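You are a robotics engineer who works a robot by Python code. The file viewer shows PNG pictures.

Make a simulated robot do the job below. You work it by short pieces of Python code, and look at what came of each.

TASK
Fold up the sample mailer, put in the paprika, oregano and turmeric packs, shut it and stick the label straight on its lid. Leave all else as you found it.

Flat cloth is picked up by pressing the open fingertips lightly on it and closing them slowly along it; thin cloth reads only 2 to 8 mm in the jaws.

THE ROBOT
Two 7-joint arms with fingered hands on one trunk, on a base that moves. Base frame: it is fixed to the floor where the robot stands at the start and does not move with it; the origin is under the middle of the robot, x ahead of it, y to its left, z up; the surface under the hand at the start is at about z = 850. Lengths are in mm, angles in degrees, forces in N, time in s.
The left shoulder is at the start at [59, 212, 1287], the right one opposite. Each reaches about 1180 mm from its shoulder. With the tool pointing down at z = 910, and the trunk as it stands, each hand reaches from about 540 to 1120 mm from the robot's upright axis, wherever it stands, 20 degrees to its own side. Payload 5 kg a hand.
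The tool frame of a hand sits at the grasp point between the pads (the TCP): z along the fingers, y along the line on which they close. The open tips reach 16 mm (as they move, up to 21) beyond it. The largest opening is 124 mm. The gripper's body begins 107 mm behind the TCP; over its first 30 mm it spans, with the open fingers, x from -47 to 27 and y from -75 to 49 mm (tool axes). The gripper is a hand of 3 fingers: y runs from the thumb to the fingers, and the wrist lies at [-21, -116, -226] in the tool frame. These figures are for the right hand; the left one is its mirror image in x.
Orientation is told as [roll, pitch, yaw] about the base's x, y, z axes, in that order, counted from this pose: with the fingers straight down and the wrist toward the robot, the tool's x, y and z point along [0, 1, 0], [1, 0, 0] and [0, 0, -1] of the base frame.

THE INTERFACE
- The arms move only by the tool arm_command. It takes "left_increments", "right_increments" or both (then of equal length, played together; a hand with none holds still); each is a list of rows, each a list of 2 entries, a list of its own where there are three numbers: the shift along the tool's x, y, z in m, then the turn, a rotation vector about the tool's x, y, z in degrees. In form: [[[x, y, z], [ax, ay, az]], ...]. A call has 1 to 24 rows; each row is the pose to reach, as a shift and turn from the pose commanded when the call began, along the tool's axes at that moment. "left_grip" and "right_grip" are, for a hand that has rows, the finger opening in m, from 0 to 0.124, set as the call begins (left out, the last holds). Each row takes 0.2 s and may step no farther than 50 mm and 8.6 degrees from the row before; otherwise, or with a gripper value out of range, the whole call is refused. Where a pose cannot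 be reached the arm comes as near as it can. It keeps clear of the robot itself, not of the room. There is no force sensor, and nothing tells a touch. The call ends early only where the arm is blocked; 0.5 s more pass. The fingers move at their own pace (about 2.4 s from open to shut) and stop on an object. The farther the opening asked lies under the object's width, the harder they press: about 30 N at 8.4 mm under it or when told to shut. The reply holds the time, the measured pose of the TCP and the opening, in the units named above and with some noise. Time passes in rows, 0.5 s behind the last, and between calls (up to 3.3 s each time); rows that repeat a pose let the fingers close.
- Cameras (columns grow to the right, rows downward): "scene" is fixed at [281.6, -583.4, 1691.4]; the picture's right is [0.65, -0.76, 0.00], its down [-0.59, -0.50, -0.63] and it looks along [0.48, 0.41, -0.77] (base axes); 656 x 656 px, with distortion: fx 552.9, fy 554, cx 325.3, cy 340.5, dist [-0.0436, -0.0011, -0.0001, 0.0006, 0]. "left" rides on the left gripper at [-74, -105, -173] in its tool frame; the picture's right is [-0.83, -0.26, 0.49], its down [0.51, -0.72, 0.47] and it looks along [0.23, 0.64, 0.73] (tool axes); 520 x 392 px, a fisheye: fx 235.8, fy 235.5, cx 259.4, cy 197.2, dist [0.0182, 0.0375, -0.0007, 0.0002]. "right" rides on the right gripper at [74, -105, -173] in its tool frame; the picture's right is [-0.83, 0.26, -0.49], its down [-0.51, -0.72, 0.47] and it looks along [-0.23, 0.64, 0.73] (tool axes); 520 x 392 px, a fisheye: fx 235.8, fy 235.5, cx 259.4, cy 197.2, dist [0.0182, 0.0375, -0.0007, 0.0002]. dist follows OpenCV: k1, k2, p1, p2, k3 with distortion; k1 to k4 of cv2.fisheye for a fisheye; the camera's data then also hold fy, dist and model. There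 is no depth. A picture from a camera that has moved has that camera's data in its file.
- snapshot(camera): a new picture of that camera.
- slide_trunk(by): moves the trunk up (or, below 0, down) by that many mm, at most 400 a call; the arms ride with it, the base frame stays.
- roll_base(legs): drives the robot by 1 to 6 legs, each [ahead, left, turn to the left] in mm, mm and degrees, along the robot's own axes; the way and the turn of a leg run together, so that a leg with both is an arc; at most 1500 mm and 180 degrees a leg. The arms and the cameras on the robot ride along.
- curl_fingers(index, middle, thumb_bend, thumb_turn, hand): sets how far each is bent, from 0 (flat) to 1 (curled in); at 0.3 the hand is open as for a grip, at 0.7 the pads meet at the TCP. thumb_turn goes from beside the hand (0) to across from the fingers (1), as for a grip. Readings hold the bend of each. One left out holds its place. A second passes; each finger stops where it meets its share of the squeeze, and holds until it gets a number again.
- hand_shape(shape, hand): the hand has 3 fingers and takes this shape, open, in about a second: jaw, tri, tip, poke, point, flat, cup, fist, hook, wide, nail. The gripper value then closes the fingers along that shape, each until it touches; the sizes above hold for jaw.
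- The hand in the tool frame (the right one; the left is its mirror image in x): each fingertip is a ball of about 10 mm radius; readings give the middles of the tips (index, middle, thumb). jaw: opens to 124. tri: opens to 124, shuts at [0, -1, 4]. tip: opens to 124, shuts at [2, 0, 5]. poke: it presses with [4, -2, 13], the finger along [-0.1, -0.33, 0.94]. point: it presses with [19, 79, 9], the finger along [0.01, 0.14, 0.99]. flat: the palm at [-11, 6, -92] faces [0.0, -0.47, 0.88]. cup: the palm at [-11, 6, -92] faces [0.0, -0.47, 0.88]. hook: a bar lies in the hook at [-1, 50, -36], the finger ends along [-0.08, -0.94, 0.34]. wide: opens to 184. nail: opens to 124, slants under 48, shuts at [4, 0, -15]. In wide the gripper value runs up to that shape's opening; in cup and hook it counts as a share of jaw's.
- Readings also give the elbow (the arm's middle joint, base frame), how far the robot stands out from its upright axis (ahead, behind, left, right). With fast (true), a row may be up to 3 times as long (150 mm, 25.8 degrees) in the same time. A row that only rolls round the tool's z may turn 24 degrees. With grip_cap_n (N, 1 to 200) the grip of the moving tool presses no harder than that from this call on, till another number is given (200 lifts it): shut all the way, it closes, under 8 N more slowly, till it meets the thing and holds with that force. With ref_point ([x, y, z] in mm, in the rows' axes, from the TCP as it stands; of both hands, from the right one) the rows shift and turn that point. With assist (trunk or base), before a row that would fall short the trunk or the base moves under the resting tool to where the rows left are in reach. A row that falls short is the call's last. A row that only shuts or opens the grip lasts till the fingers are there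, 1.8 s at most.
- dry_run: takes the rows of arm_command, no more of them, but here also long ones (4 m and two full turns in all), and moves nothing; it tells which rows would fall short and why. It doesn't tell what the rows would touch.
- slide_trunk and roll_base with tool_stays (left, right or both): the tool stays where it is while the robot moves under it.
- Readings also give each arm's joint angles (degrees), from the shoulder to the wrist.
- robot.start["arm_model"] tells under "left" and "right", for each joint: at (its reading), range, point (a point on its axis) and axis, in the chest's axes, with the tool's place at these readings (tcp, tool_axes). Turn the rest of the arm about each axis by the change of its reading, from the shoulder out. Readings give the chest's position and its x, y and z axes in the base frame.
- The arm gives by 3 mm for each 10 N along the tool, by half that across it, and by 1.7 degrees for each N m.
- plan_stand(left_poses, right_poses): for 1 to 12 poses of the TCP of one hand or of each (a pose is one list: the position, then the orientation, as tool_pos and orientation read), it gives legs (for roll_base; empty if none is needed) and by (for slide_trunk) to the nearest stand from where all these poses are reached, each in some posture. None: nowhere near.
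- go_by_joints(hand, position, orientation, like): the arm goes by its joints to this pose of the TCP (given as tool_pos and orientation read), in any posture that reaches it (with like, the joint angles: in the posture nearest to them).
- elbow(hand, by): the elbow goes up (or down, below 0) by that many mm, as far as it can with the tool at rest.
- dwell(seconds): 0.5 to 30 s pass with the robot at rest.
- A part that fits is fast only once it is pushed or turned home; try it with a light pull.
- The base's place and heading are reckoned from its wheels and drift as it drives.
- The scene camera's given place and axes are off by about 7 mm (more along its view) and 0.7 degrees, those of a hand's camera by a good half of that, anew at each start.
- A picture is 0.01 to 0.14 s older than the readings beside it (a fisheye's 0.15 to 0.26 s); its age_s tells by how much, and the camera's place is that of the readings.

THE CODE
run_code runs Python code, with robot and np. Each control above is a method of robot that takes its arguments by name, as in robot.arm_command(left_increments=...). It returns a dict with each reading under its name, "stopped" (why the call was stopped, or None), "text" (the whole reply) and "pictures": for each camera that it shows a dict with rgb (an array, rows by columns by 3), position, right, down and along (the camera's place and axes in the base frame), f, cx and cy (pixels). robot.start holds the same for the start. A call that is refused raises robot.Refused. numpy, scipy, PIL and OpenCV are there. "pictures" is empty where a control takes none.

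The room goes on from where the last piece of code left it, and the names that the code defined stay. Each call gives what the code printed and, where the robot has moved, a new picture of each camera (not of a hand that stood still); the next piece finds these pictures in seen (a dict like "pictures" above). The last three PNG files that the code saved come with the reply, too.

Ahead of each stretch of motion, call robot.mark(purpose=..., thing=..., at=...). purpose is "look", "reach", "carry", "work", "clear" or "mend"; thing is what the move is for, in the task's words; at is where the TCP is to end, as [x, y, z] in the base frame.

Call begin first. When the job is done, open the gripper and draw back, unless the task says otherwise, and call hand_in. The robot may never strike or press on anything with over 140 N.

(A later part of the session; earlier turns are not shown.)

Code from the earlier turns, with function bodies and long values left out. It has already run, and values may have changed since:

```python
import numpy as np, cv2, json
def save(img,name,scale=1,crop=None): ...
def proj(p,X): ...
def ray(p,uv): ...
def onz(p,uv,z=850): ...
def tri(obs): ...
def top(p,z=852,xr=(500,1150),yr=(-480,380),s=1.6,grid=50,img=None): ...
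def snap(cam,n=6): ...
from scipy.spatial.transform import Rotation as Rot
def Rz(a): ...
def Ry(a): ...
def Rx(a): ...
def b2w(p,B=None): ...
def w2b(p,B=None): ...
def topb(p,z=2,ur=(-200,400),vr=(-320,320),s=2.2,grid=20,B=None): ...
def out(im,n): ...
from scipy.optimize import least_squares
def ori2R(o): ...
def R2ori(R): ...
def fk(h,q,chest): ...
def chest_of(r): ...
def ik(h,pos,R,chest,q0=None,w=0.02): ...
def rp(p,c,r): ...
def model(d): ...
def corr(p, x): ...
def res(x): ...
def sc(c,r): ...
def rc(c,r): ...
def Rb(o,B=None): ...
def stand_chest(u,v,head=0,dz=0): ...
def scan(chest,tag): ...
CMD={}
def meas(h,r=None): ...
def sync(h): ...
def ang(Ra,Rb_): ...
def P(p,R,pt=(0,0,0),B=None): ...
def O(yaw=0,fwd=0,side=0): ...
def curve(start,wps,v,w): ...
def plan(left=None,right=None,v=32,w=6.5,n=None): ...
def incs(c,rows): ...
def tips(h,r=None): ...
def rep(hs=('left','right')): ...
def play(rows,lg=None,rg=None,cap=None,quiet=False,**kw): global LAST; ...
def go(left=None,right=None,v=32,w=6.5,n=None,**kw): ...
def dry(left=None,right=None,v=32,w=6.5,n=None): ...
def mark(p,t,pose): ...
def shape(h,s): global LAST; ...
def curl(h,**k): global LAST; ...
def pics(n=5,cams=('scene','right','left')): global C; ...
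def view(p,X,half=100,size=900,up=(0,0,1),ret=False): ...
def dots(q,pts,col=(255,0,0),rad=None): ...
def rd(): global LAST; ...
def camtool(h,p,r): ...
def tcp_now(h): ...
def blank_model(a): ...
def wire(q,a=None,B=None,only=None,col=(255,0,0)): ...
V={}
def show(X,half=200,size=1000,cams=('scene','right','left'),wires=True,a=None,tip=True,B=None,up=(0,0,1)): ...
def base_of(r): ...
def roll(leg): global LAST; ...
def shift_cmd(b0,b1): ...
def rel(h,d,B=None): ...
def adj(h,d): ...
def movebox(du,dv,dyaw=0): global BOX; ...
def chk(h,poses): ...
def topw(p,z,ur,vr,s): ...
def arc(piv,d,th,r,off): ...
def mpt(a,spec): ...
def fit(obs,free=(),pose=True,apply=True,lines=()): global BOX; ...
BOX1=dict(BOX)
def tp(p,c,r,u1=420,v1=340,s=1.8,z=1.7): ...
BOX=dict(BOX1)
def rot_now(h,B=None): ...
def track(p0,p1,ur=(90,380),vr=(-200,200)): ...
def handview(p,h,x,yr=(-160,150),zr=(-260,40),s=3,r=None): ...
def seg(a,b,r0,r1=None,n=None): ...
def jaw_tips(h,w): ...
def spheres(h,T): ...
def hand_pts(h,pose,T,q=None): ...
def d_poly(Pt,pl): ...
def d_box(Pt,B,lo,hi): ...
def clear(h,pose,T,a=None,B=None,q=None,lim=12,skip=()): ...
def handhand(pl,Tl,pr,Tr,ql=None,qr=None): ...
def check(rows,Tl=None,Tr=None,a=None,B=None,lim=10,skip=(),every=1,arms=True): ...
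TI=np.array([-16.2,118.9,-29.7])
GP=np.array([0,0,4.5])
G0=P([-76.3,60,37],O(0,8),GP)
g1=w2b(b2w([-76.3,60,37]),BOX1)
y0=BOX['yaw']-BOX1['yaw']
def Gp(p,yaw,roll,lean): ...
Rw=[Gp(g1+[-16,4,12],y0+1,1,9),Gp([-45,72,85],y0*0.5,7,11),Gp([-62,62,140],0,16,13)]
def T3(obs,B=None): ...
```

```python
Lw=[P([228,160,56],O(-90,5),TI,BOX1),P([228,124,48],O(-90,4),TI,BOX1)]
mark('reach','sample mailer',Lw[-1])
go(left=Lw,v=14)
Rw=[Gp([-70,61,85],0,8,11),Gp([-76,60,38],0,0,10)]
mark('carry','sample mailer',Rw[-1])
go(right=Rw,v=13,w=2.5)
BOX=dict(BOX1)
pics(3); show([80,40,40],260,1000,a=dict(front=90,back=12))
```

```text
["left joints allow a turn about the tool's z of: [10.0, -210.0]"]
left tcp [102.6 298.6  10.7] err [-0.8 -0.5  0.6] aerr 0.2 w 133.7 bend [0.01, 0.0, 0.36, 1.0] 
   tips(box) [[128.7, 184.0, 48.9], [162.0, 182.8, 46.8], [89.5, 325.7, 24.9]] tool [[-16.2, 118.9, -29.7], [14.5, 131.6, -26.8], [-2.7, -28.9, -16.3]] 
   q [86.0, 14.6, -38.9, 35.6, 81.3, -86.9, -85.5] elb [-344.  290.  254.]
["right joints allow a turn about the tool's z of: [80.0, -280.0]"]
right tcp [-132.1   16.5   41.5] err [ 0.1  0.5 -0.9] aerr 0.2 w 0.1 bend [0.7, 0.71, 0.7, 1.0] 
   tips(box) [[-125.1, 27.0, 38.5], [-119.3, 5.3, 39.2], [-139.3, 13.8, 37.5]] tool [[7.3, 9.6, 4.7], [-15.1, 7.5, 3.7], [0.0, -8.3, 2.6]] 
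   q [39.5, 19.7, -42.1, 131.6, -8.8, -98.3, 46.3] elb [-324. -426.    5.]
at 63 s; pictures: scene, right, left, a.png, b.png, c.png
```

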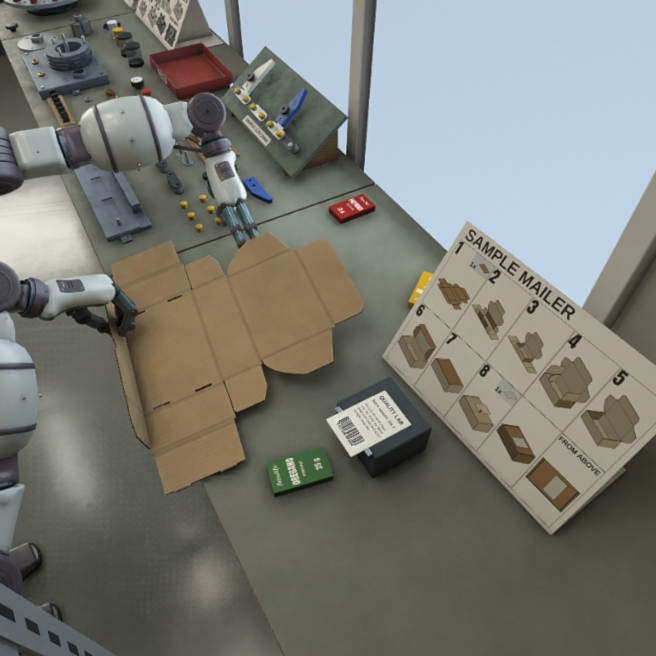

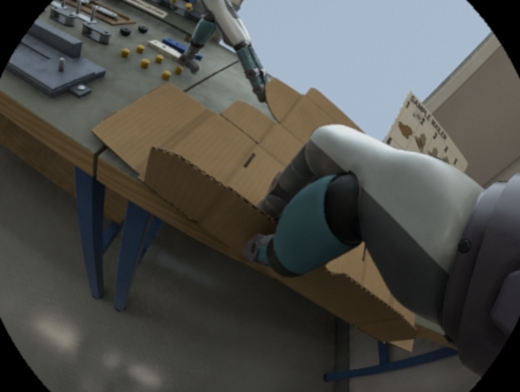

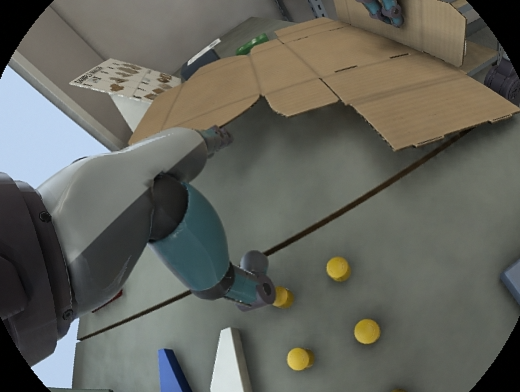

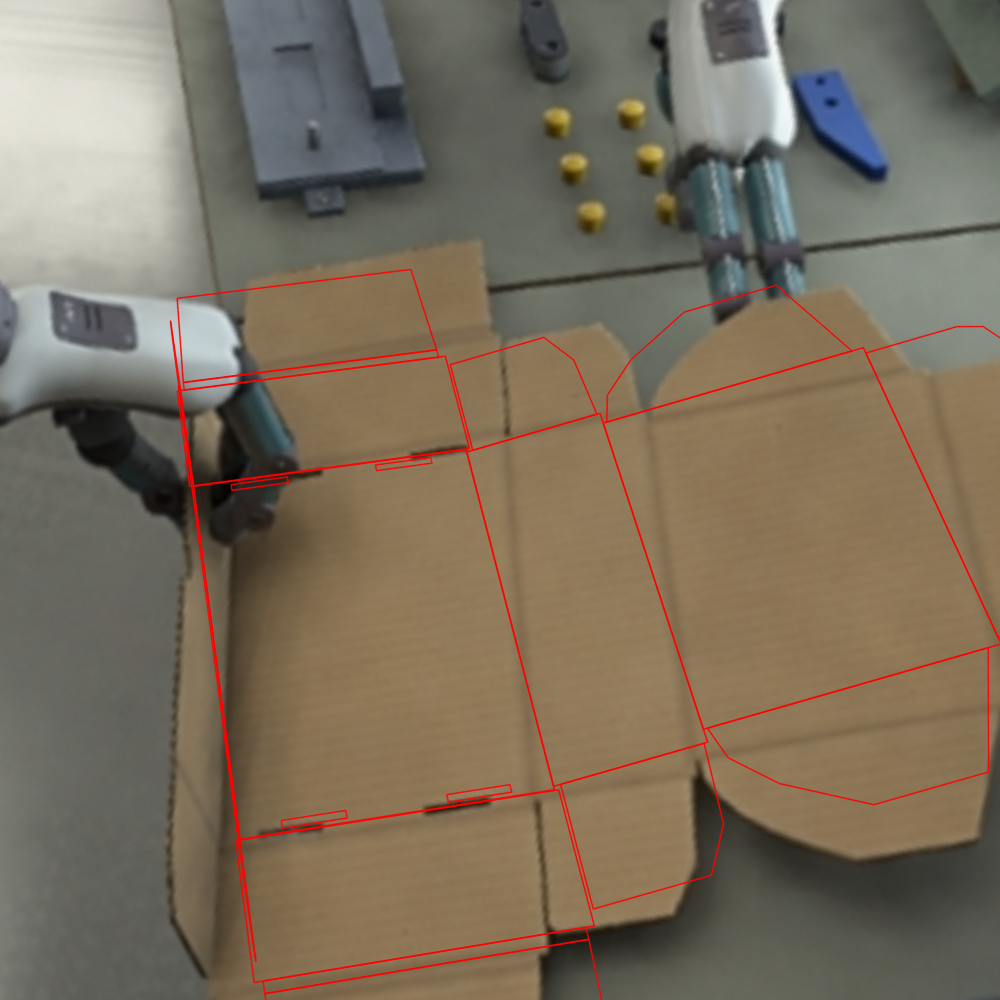

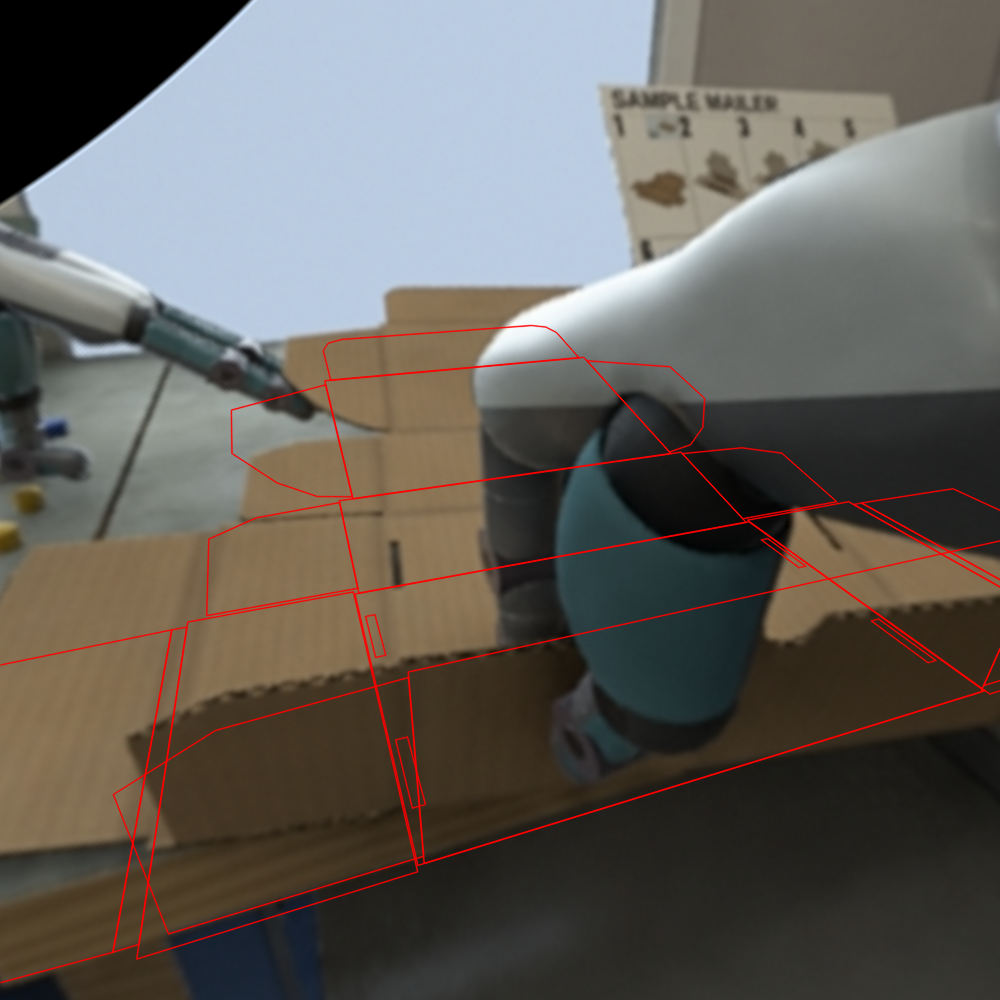

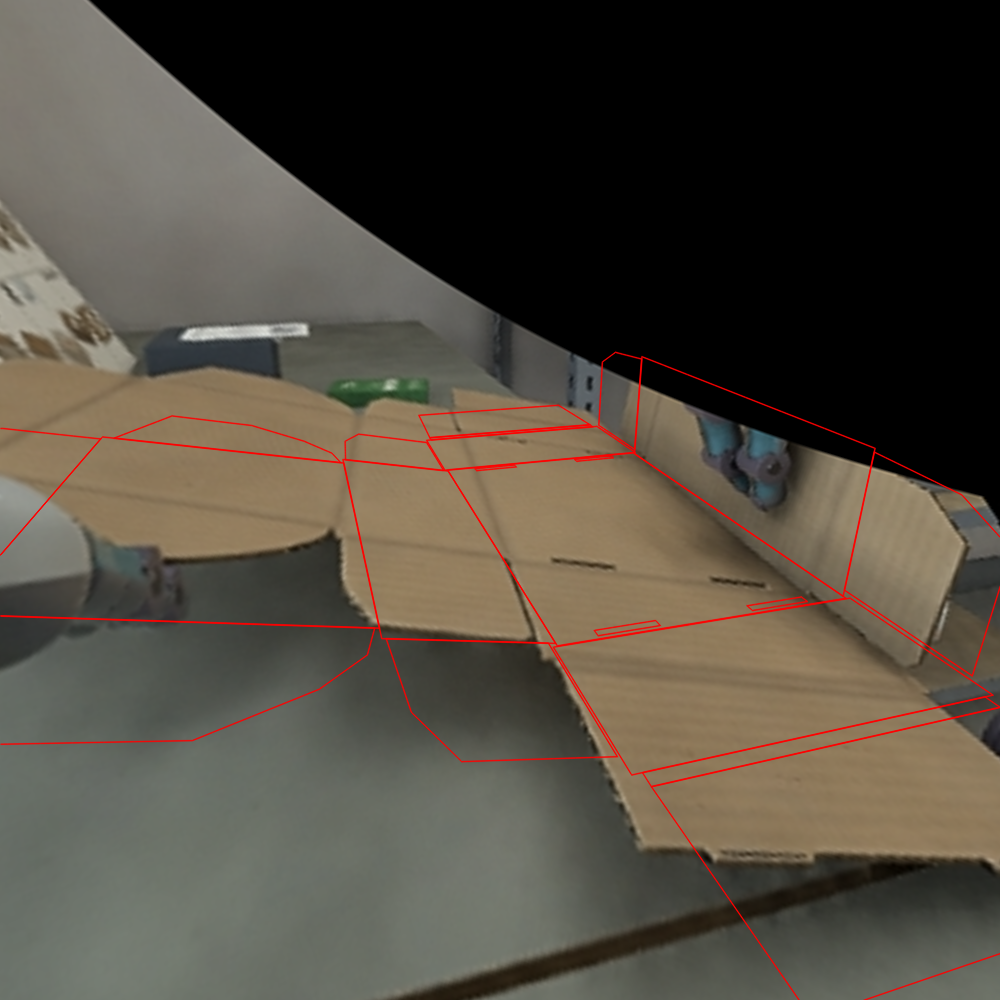

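```python
def fit6(obs,a,free=()):
    def un(x):
        aa=dict(a); aa.update(zip(free,x[6:])); Rm=Rot.from_euler('xyz',x[3:6],degrees=True).as_matrix(); return aa,Rm
    def f(x):
        aa,Rm=un(x); r=[]
        for k,uv,sp in obs:
            q=V[k]; X=b2w(Rm@mpt(aa,sp)+x[:3]); v=ray(q,uv); d=X-q['position']; r+=list(d-v*(d@v))
        return np.array(r)
    s=least_squares(f,np.r_[np.zeros(6),[a.get(k,0) for k in free]]); aa,Rm=un(s.x)
    print('pos',s.x[:3].round(1),'rpy',s.x[3:6].round(1),{k:round(aa[k],1) for k in free},np.linalg.norm(s.fun.reshape(-1,3),axis=1).round(1))
    return aa,Rm,s.x[:3]
aa,Rm,t=fit6([('scene',(292,830),('slotRb',)),('scene',(458,806),('slotRa',)),('scene',(438,452),('slotLa',)),('scene',(480,241),('iL',2)),('scene',(846,287),('dL',4)),('scene',(979,838),('dR',4)),
 ('left',(583,564),('slotLa',)),('left',(738,581),('slotLb',)),('left',(640,848),('iL',2)),('right',(396,562),('slotLa',)),('right',(288,337),('dL',4))],dict(front=90),('back','lid'))
for k in ('base','dL','front'): print(k,(blank_model(aa)[k]@Rm.T+t).round(0).tolist())
print(w2b(tips('left')).round(0))
```

```text
pos [  3.3 -10.9  12.4] rpy [ 3.1 -9.2 -7.9] {'back': np.float64(4.7), 'lid': np.float64(-0.0)} [0.3 0.4 1.4 3.4 2.7 1.5 1.8 0.6 1.9 2.8 5.2]
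base [[93.0, 97.0, 32.0], [62.0, -139.0, 19.0], [-86.0, -118.0, -5.0], [-56.0, 117.0, 8.0]]
dL [[168.0, 76.0, 50.0], [175.0, 95.0, 53.0], [196.0, 114.0, 58.0], [236.0, 134.0, 69.0], [289.0, 127.0, 82.0], [303.0, 56.0, 84.0]]
front [[-86.0, -116.0, -5.0], [-99.0, -119.0, 71.0], [-69.0, 113.0, 84.0], [-56.0, 115.0, 8.0]]
[[226. 122.  52.]
 [258. 111.  44.]
 [241. 271.  25.]]
at 63 s; pictures: none, as the robot has not moved
```

```python
Lw=[P([236,96,52],O(-92,8),TI)]
mark('work','sample mailer',Lw[-1])
go(left=Lw,right=[Gp([-76,62,37],9,0,10)],v=6,w=1.6,cap=35)
pics(3); show([80,40,40],260,1000,wires=False)
```

```text
["left joints allow a turn about the tool's z of: [0.0, -200.0]", "right joints allow a turn about the tool's z of: [90.0, -270.0]"]
left tcp [253.2 208.3   5.1] err [-2.9 -0.7 -0.9] aerr 0.5 w 131.4 bend [0.02, 0.0, 0.36, 1.0] 
   tips(box) [[236.1, 97.8, 47.6], [264.5, 82.1, 47.6], [251.5, 239.2, 17.2]] tool [[-14.2, 115.8, -26.5], [14.7, 130.5, -24.7], [-2.7, -28.9, -16.3]] 
   q [89.5, 9.3, -37.4, 23.6, 82.8, -86.7, -92.7] elb [-156.  348.  276.]
right tcp [-76.4  60.4  40.6] err [ 0.3 -1.4 -0.8] aerr 0.2 w 0.1 bend [0.69, 0.71, 0.7, 1.0] 
   tips(box) [[-66.1, 72.7, 37.5], [-68.7, 46.2, 39.5], [-84.8, 62.2, 34.7]] tool [[10.5, 11.4, 5.2], [-15.2, 5.2, 2.0], [3.0, -8.9, 4.4]] 
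   q [39.6, 23.2, -41.1, 132.3, -1.2, -92.4, 42.0] elb [-413. -312.   14.]
at 65 s; pictures: scene, right, left, a.png, b.png, c.png
```

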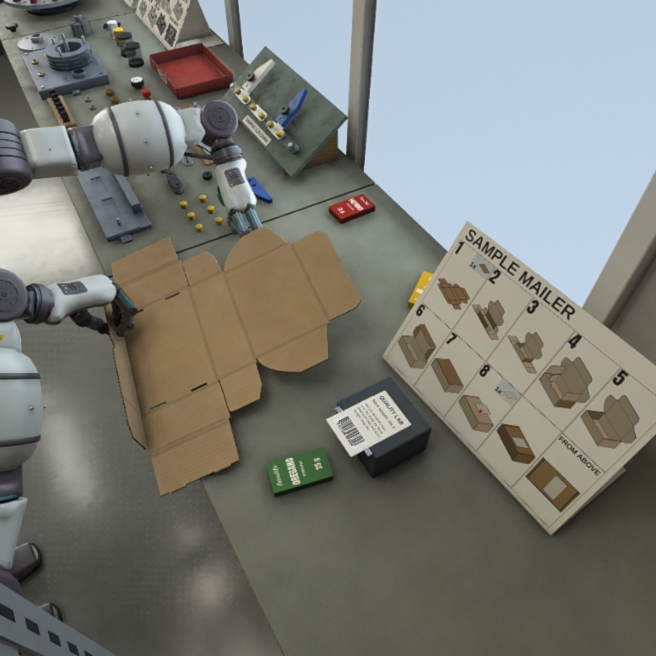

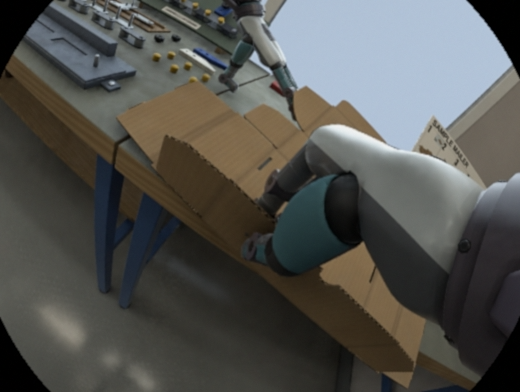

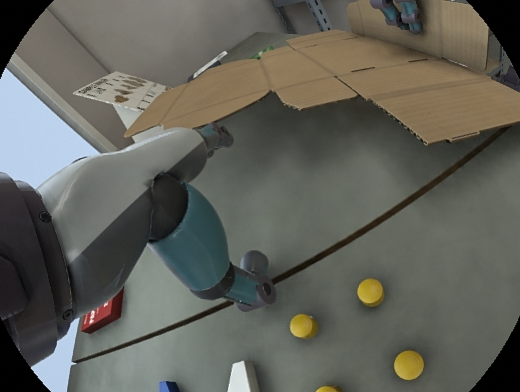

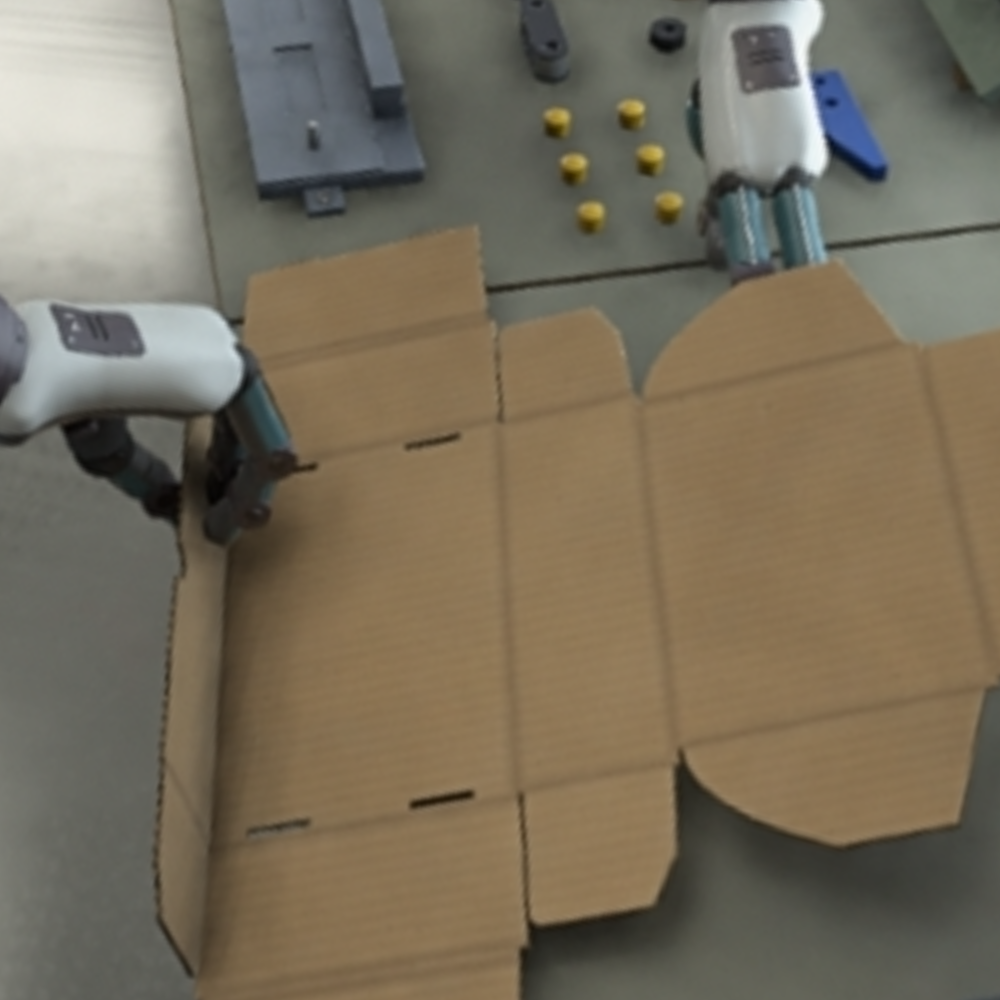

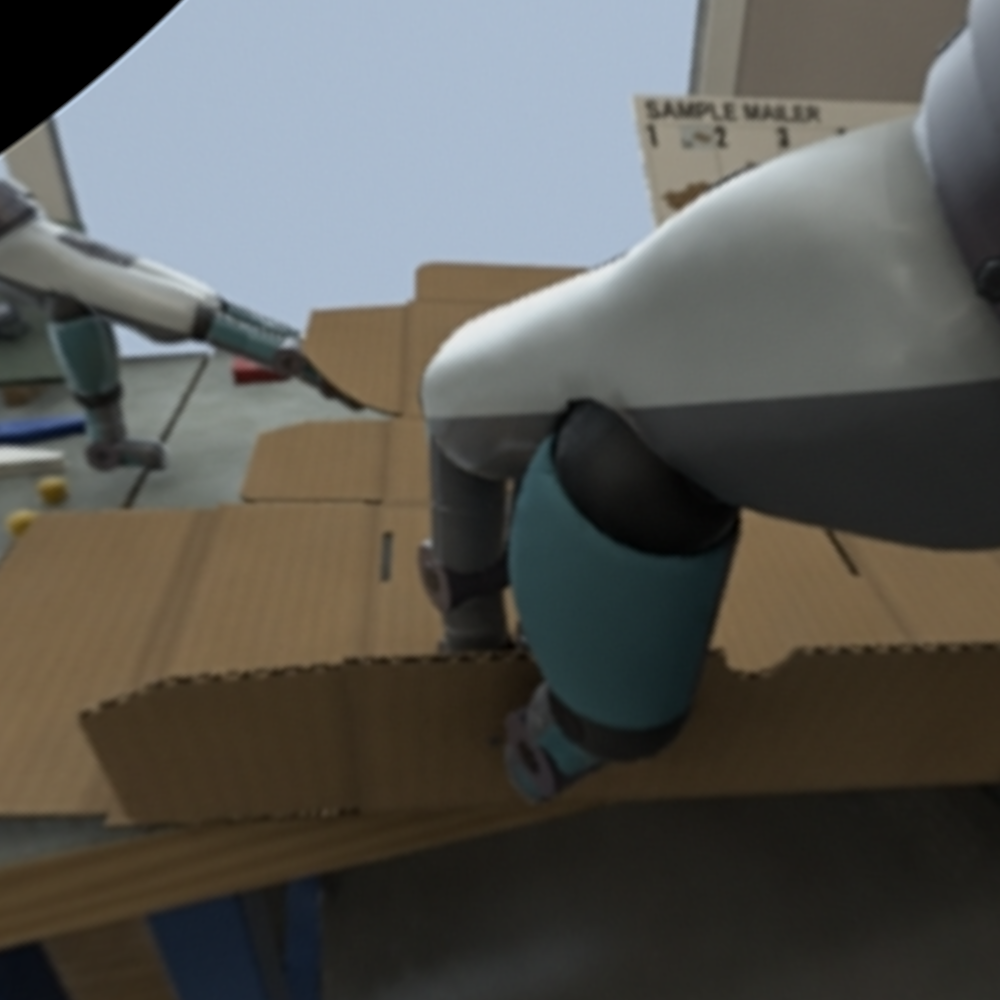

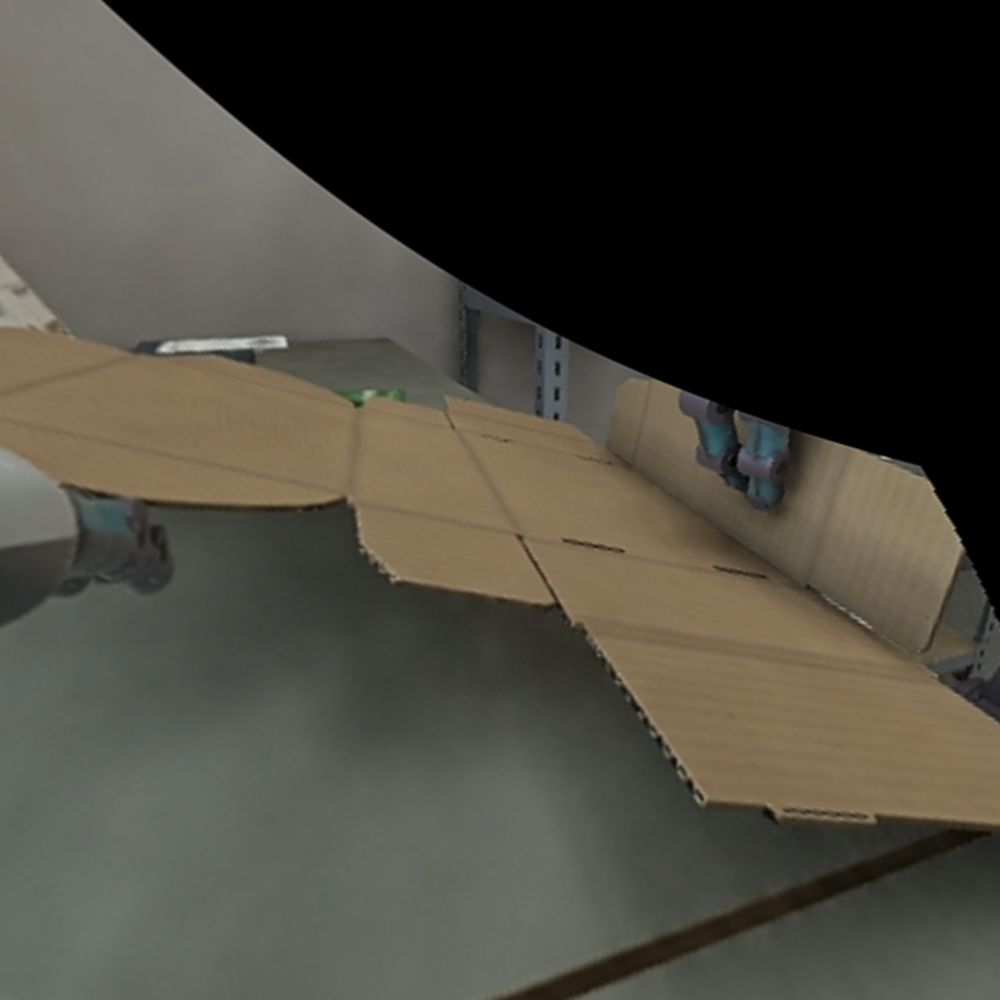

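```python
aa,Rm,t=fit6([('scene',(279,827),('slotRb',)),('scene',(442,799),('slotRa',)),('scene',(433,441),('slotLa',)),('scene',(478,226),('iL',2)),('scene',(834,259),('dL',4)),('scene',(958,822),('dR',4)),
 ('left',(593,545),('slotLa',)),('left',(740,572),('slotLb',)),('left',(704,799),('iL',2)),('right',(387,556),('slotLa',)),('right',(314,311),('dL',4))],dict(front=90),('back','lid'))
movebox(t[0]+1,t[1],np.degrees(np.arctan2(Rm[1,0],Rm[0,0])))
FO=np.array([-3.7,71,4.4])
Rh=P([5,68,2],O(0,10),FO)
mark('work','sample mailer',Rh)
c=CMD['right']
rows=plan(right=[P([0,68,50],O(4,10),FO)],n=7)
CMD['right']=rows['right'][-1]; r2=plan(right=[P([5,68,24],O(0,10),FO),Rh+(5,)],v=8); CMD['right']=c
rows['right']+=r2['right']
play(rows,rg=124,cap=200); rep(['left'])
pics(3); ANG=dict(front=90,back=28); show([80,40,40],260,1000)
```

```text
pos [-0.5 -9.4 15.6] rpy [  3.5 -13.8  -9.2] {'back': np.float64(-8.5), 'lid': np.float64(20.0)} [1.1 1.  0.6 2.2 0.8 1.5 1.9 2.1 3.3 4.9 3. ]
["right joints allow a turn about the tool's z of: [70.0, -280.0]"]
right tcp [-67.   72.5   0.8] err [-1.3  0.8  6.8] aerr 1.7 w 116.6 bend [0.3, 0.29, 0.33, 0.97] 
   tips(box) [[3.0, 81.8, 11.3], [5.5, 56.3, 11.1], [-137.1, 72.2, -15.6]] tool [[9.1, 70.7, 3.9], [-16.4, 73.0, 4.7], [0.0, -72.0, 1.8]] 
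   q [38.3, 16.3, -44.6, 124.3, -18.4, -96.6, 53.3] elb [-378. -312.   -5.]
left tcp [214.8 255.8   5.9] err [-2.6 -0.7 -0.1] aerr 0.4 w 134.5 bend [0.0, 0.0, 0.36, 1.0] 
   tips(box) [[213.9, 140.9, 51.9], [246.1, 133.0, 48.2], [208.1, 286.1, 18.1]] tool [[-16.2, 119.0, -29.8], [14.7, 130.5, -24.7], [-2.7, -28.9, -16.3]] 
   q [89.5, 9.4, -37.5, 23.9, 82.7, -86.7, -92.5] elb [-213.  329.  277.]
at 69 s; pictures: scene, right, left, a.png, b.png, c.png
```

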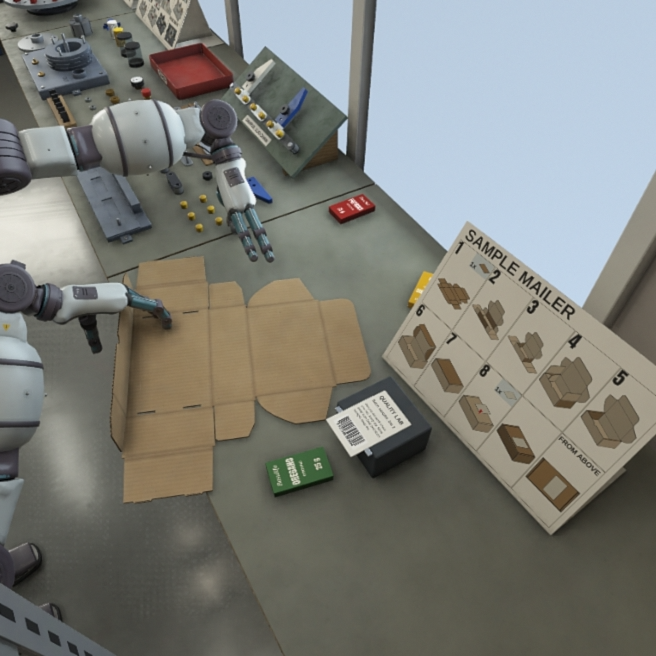

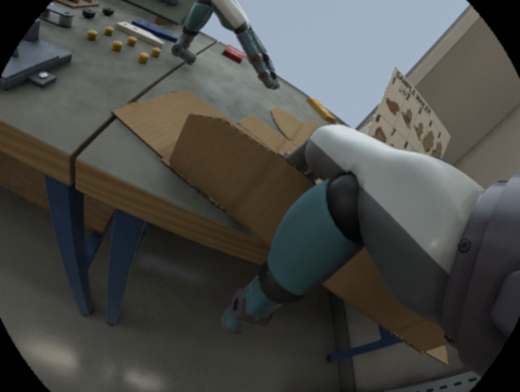

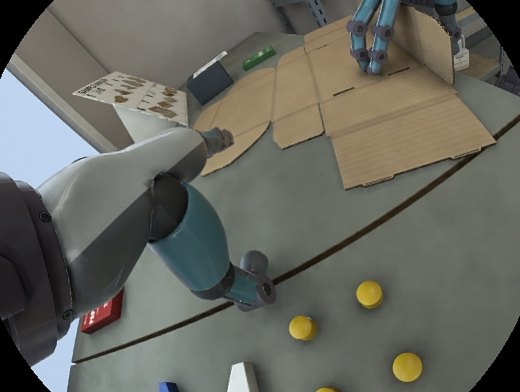

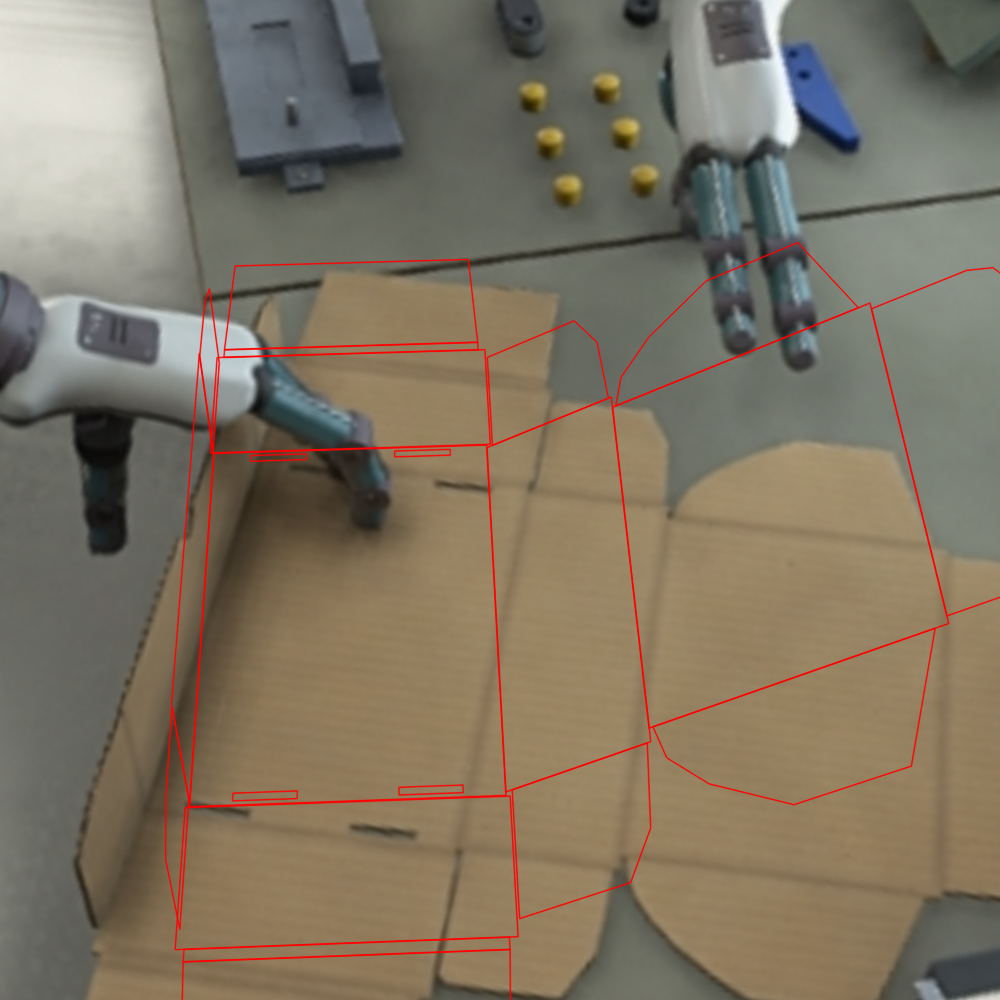

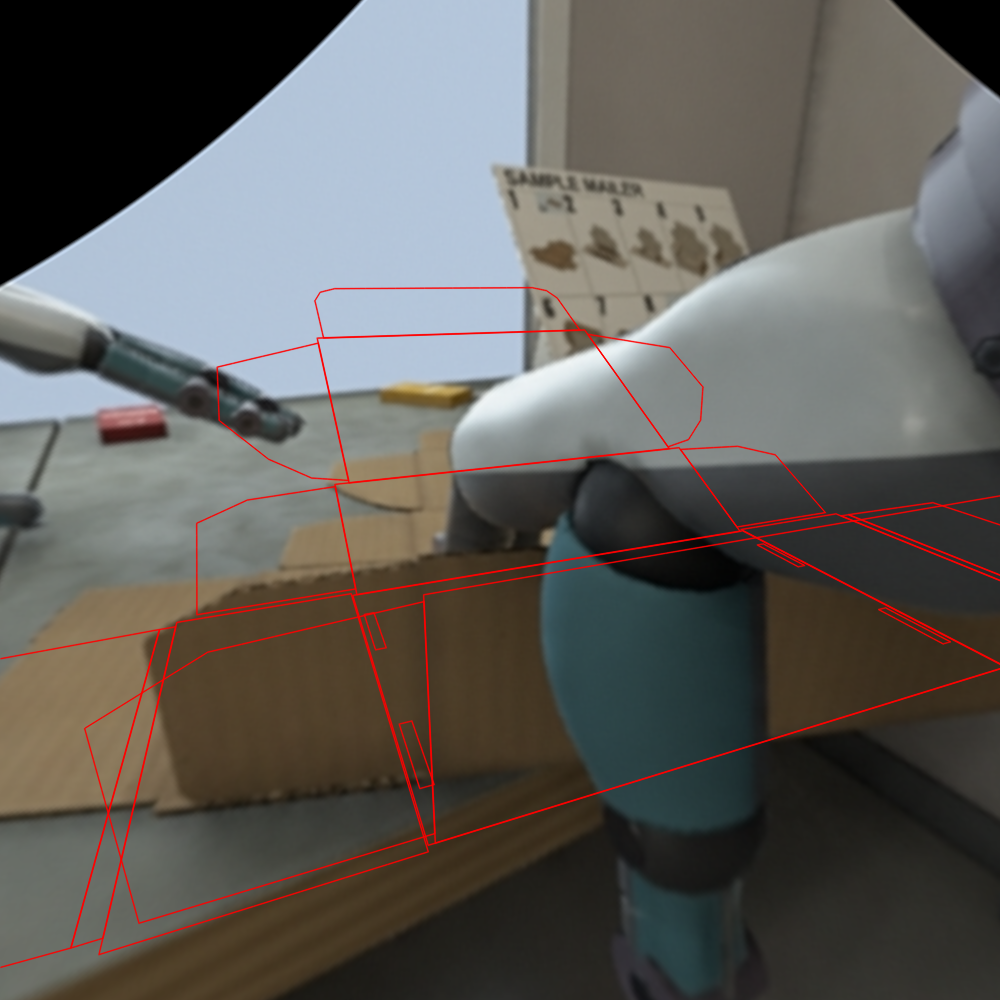

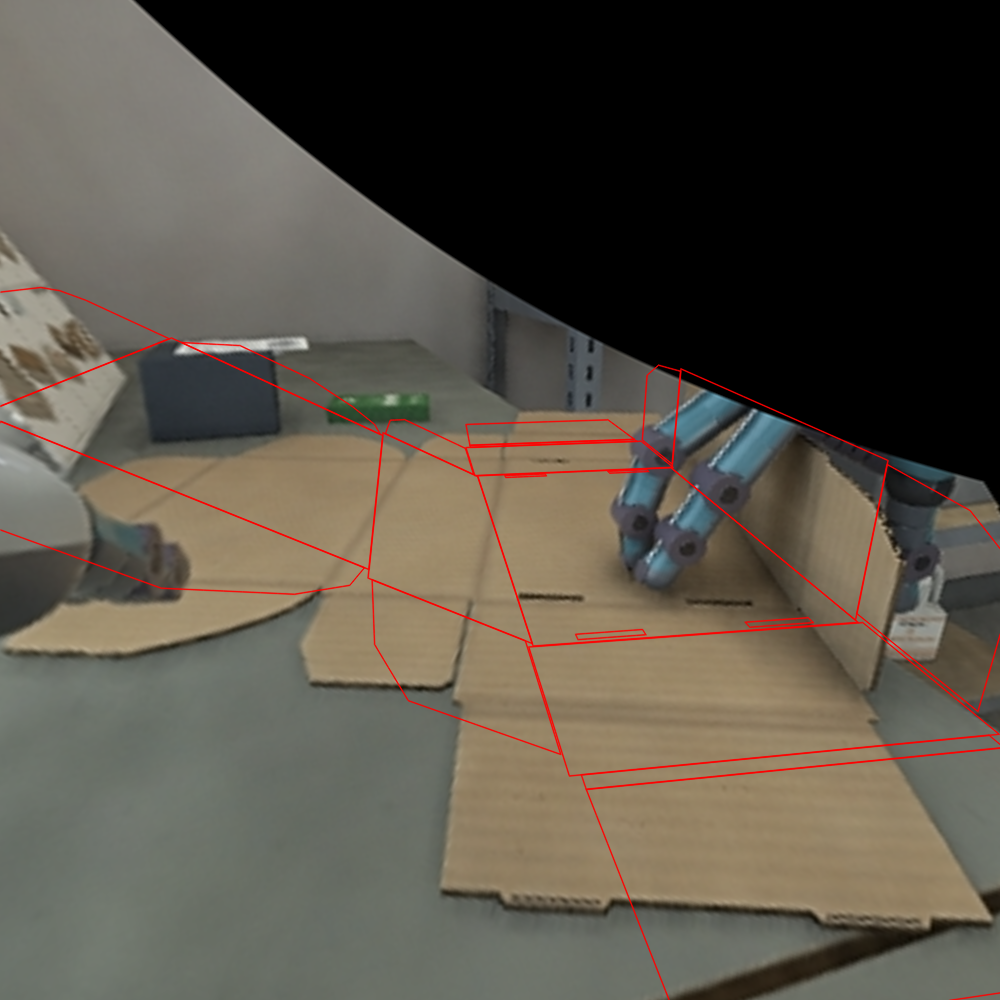

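```python
ANG=dict(front=90)
fit([(V['scene'],(219,810),('slotRb',)),(V['scene'],(383,831),('slotRa',)),(V['scene'],(463,486),('slotLa',)),(V['scene'],(557,296),('iL',2)),(V['scene'],(895,452),('dL',4)),(V['scene'],(326,272),('iL',1))])
print(w2b(BOX['c'],BOX1),BOX['yaw']-BOX1['yaw'])
fit([(V['scene'],(76,863),('fR',2)),(V['left'],(900,560),('fL',2))],free=('front',),pose=False,apply=False)
rep(); show([80,0,20],300,1000,cams=('scene',))
```

```text
move [  0.3 -17.2 -11.2] {} res [0.4 0.4 0.5 0.9 1.5 0.3] []
[ -2.0198386  -26.42873753   0.        ] -20.43300603442031
move [-0. -0. -0.] {'front': np.float64(88.2)} res [2.5 3.8] []
left tcp [157.4 309.5   5.9] err [-2.4 -1.2 -0.1] aerr 0.4 w 134.5 bend [0.0, 0.0, 0.36, 1.0] 
   tips(box) [[178.8, 196.7, 51.9], [212.0, 195.2, 48.2], [144.9, 337.9, 18.1]] tool [[-16.2, 119.0, -29.8], [14.7, 130.5, -24.7], [-2.7, -28.9, -16.3]] 
   q [89.5, 9.4, -37.5, 23.9, 82.7, -86.7, -92.5] elb [-276.  298.  277.]
right tcp [-83.4  74.9   0.8] err [-1.4  0.5  6.8] aerr 1.7 w 116.6 bend [0.3, 0.29, 0.33, 0.97] 
   tips(box) [[-16.6, 97.7, 11.3], [-9.2, 73.1, 11.1], [-152.2, 61.1, -15.6]] tool [[9.1, 70.7, 3.9], [-16.4, 73.0, 4.7], [0.0, -72.0, 1.8]] 
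   q [38.3, 16.3, -44.6, 124.3, -18.4, -96.6, 53.3] elb [-314. -362.   -5.]
at 69 s; pictures: a.png
```

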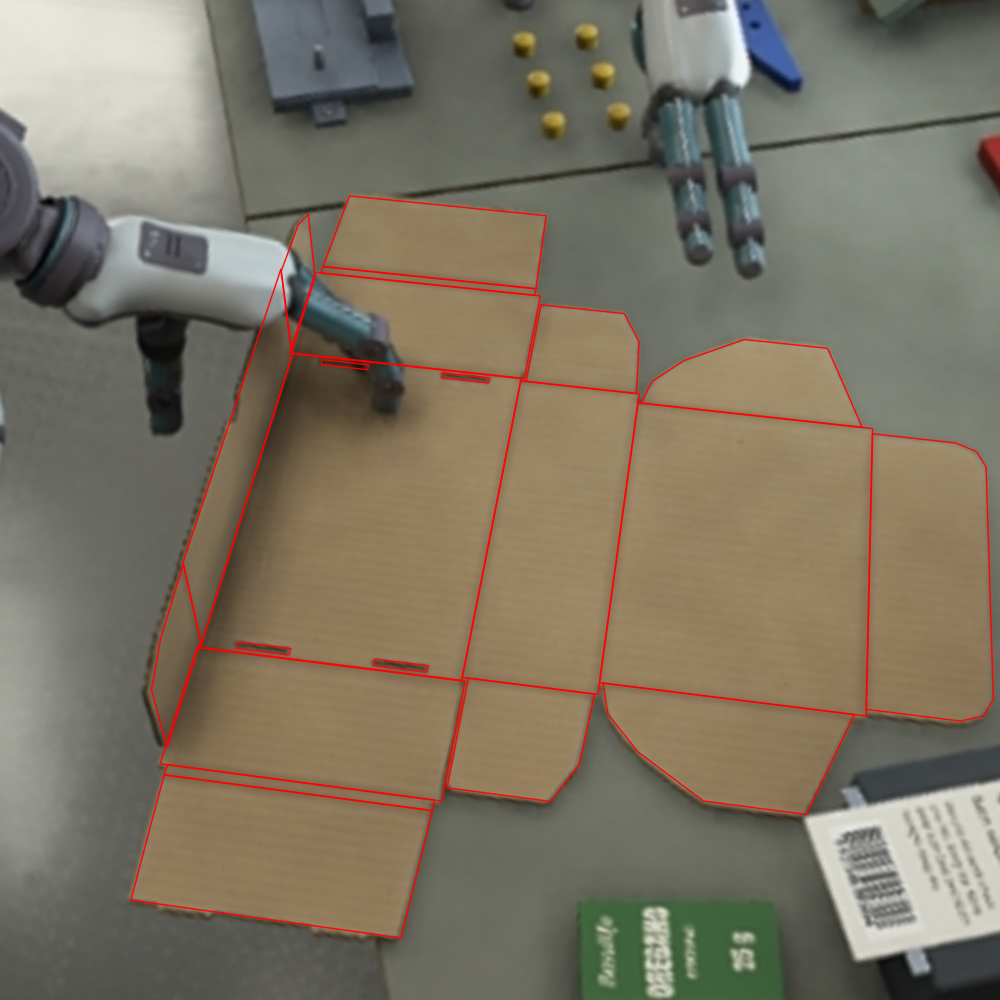

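```python
ANG=dict(front=89)
TH=np.array([-2.8,-28.9,-16.3])
G0=P([-76.5,64,36],O(0,9),GP)
Rw=[rel('right',[0,0,22])+(9,),G0]
Lw=[P([246,235,30],O(-90,16),TH,BOX1),P([243,212,25],O(-90,22),TH,BOX1)]
rows=plan(Lw,Rw,v=8,w=2.5,n=6); 
rows['right']+=[G0]*6; rows['left']+=[rows['left'][-1]]*6
check(rows,every=2)
g1=w2b(b2w([-76.5,64,36]),BOX1); y0=BOX['yaw']-BOX1['yaw']; print(g1,y0)
R2=[Gp(g1+[-3,2,10],y0+2,1,9),Gp([-66,64,70],y0*0.45,5,10),Gp([-70,64,96],3,9,11)]
chk('right',[G0]+R2)
```

```text
0  r:[(-1, 'middle_tip', 'base'), (0, 'index_tip', 'base'), (3, 'index_tip', 'table'), (3, 'middle_tip', 'table')]
12 rows checked; q end {'left': [86.0, 10.0, -30.0, 26.0, 90.0, -87.0, -93.0], 'right': [42.0, 11.0, -42.0, 124.0, -22.0, -109.0, 55.0]}
[-51.36337459  60.25151083  36.        ] -20.43300603442031
right e0 [  41.   11.  -42.  124.  -22. -109.   55.] elb [-308. -314.   -5.] wr [-227.   43.  245.] cam [-207.  139.  198.]
right e0 [  41.   11.  -41.  126.  -20. -109.   54.] elb [-307. -317.   -4.] wr [-229.   35.  255.] cam [-213.  132.  209.]
right e0 [  40.   15.  -39.  132.  -13. -104.   50.] elb [-305. -345.   -3.] wr [-235.   -6.  274.] cam [-234.   96.  235.]
right e0 [ 40.  18. -34. 136.   1. -96.  45.] elb [-295. -377.    5.] wr [-219.  -50.  294.] cam [-240.   52.  263.]
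at 69 s; pictures: none, as the robot has not moved
```

```python
mark('mend','sample mailer',G0)
play(rows,rg=0,cap=30)
mark('mend','sample mailer',R2[-1])
go(right=R2,v=12,w=2.4)
BOX=dict(BOX1)
pics(3); show([120,60,40],240,1000,wires=False)
```

```text
["left joints allow a turn about the tool's z of: [0.0, -210.0]", "right joints allow a turn about the tool's z of: [60.0, -290.0]"]
left tcp [158.8 280.5  21.2] err [-1.7  1.4  0.5] aerr 0.3 w 134.5 bend [0.0, 0.0, 0.36, 1.0] 
   tips(box) [[178.7, 181.9, 93.1], [212.1, 180.9, 92.5], [144.8, 310.4, 25.6]] tool [[-16.2, 119.0, -29.8], [14.7, 130.5, -24.7], [-2.7, -28.9, -16.3]] 
   q [85.1, 10.4, -29.9, 28.0, 90.0, -87.4, -92.2] elb [-294.  302.  247.]
right tcp [-76.7  62.1  40.4] err [ 0.5 -1.9 -0. ] aerr 0.3 w 39.3 bend [0.61, 0.57, 0.57, 1.0] 
   tips(box) [[-52.8, 69.8, 38.9], [-45.3, 47.3, 41.0], [-106.5, 62.8, 32.9]] tool [[7.8, 23.3, 5.3], [-14.7, 31.2, 4.4], [0.5, -30.6, 2.7]] 
   q [41.5, 11.7, -42.5, 124.7, -21.8, -109.5, 55.6] elb [-306. -317.   -4.]
["right joints allow a turn about the tool's z of: [70.0, -270.0]"]
right tcp [-96.1  59.  100.4] err [-0.4 -1.   0. ] aerr 0.3 w 0.2 bend [0.7, 0.71, 0.69, 1.0] 
   tips(box) [[-96.1, 69.5, 97.6], [-84.0, 47.9, 96.6], [-106.2, 54.6, 95.3]] tool [[9.1, 3.3, 5.0], [-15.4, 6.4, 2.7], [-0.9, -11.7, 2.8]] 
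   q [40.0, 18.8, -34.5, 136.0, 0.6, -96.7, 45.4] elb [-292. -380.    5.]
at 74 s; pictures: scene, right, left, a.png, b.png, c.png
```

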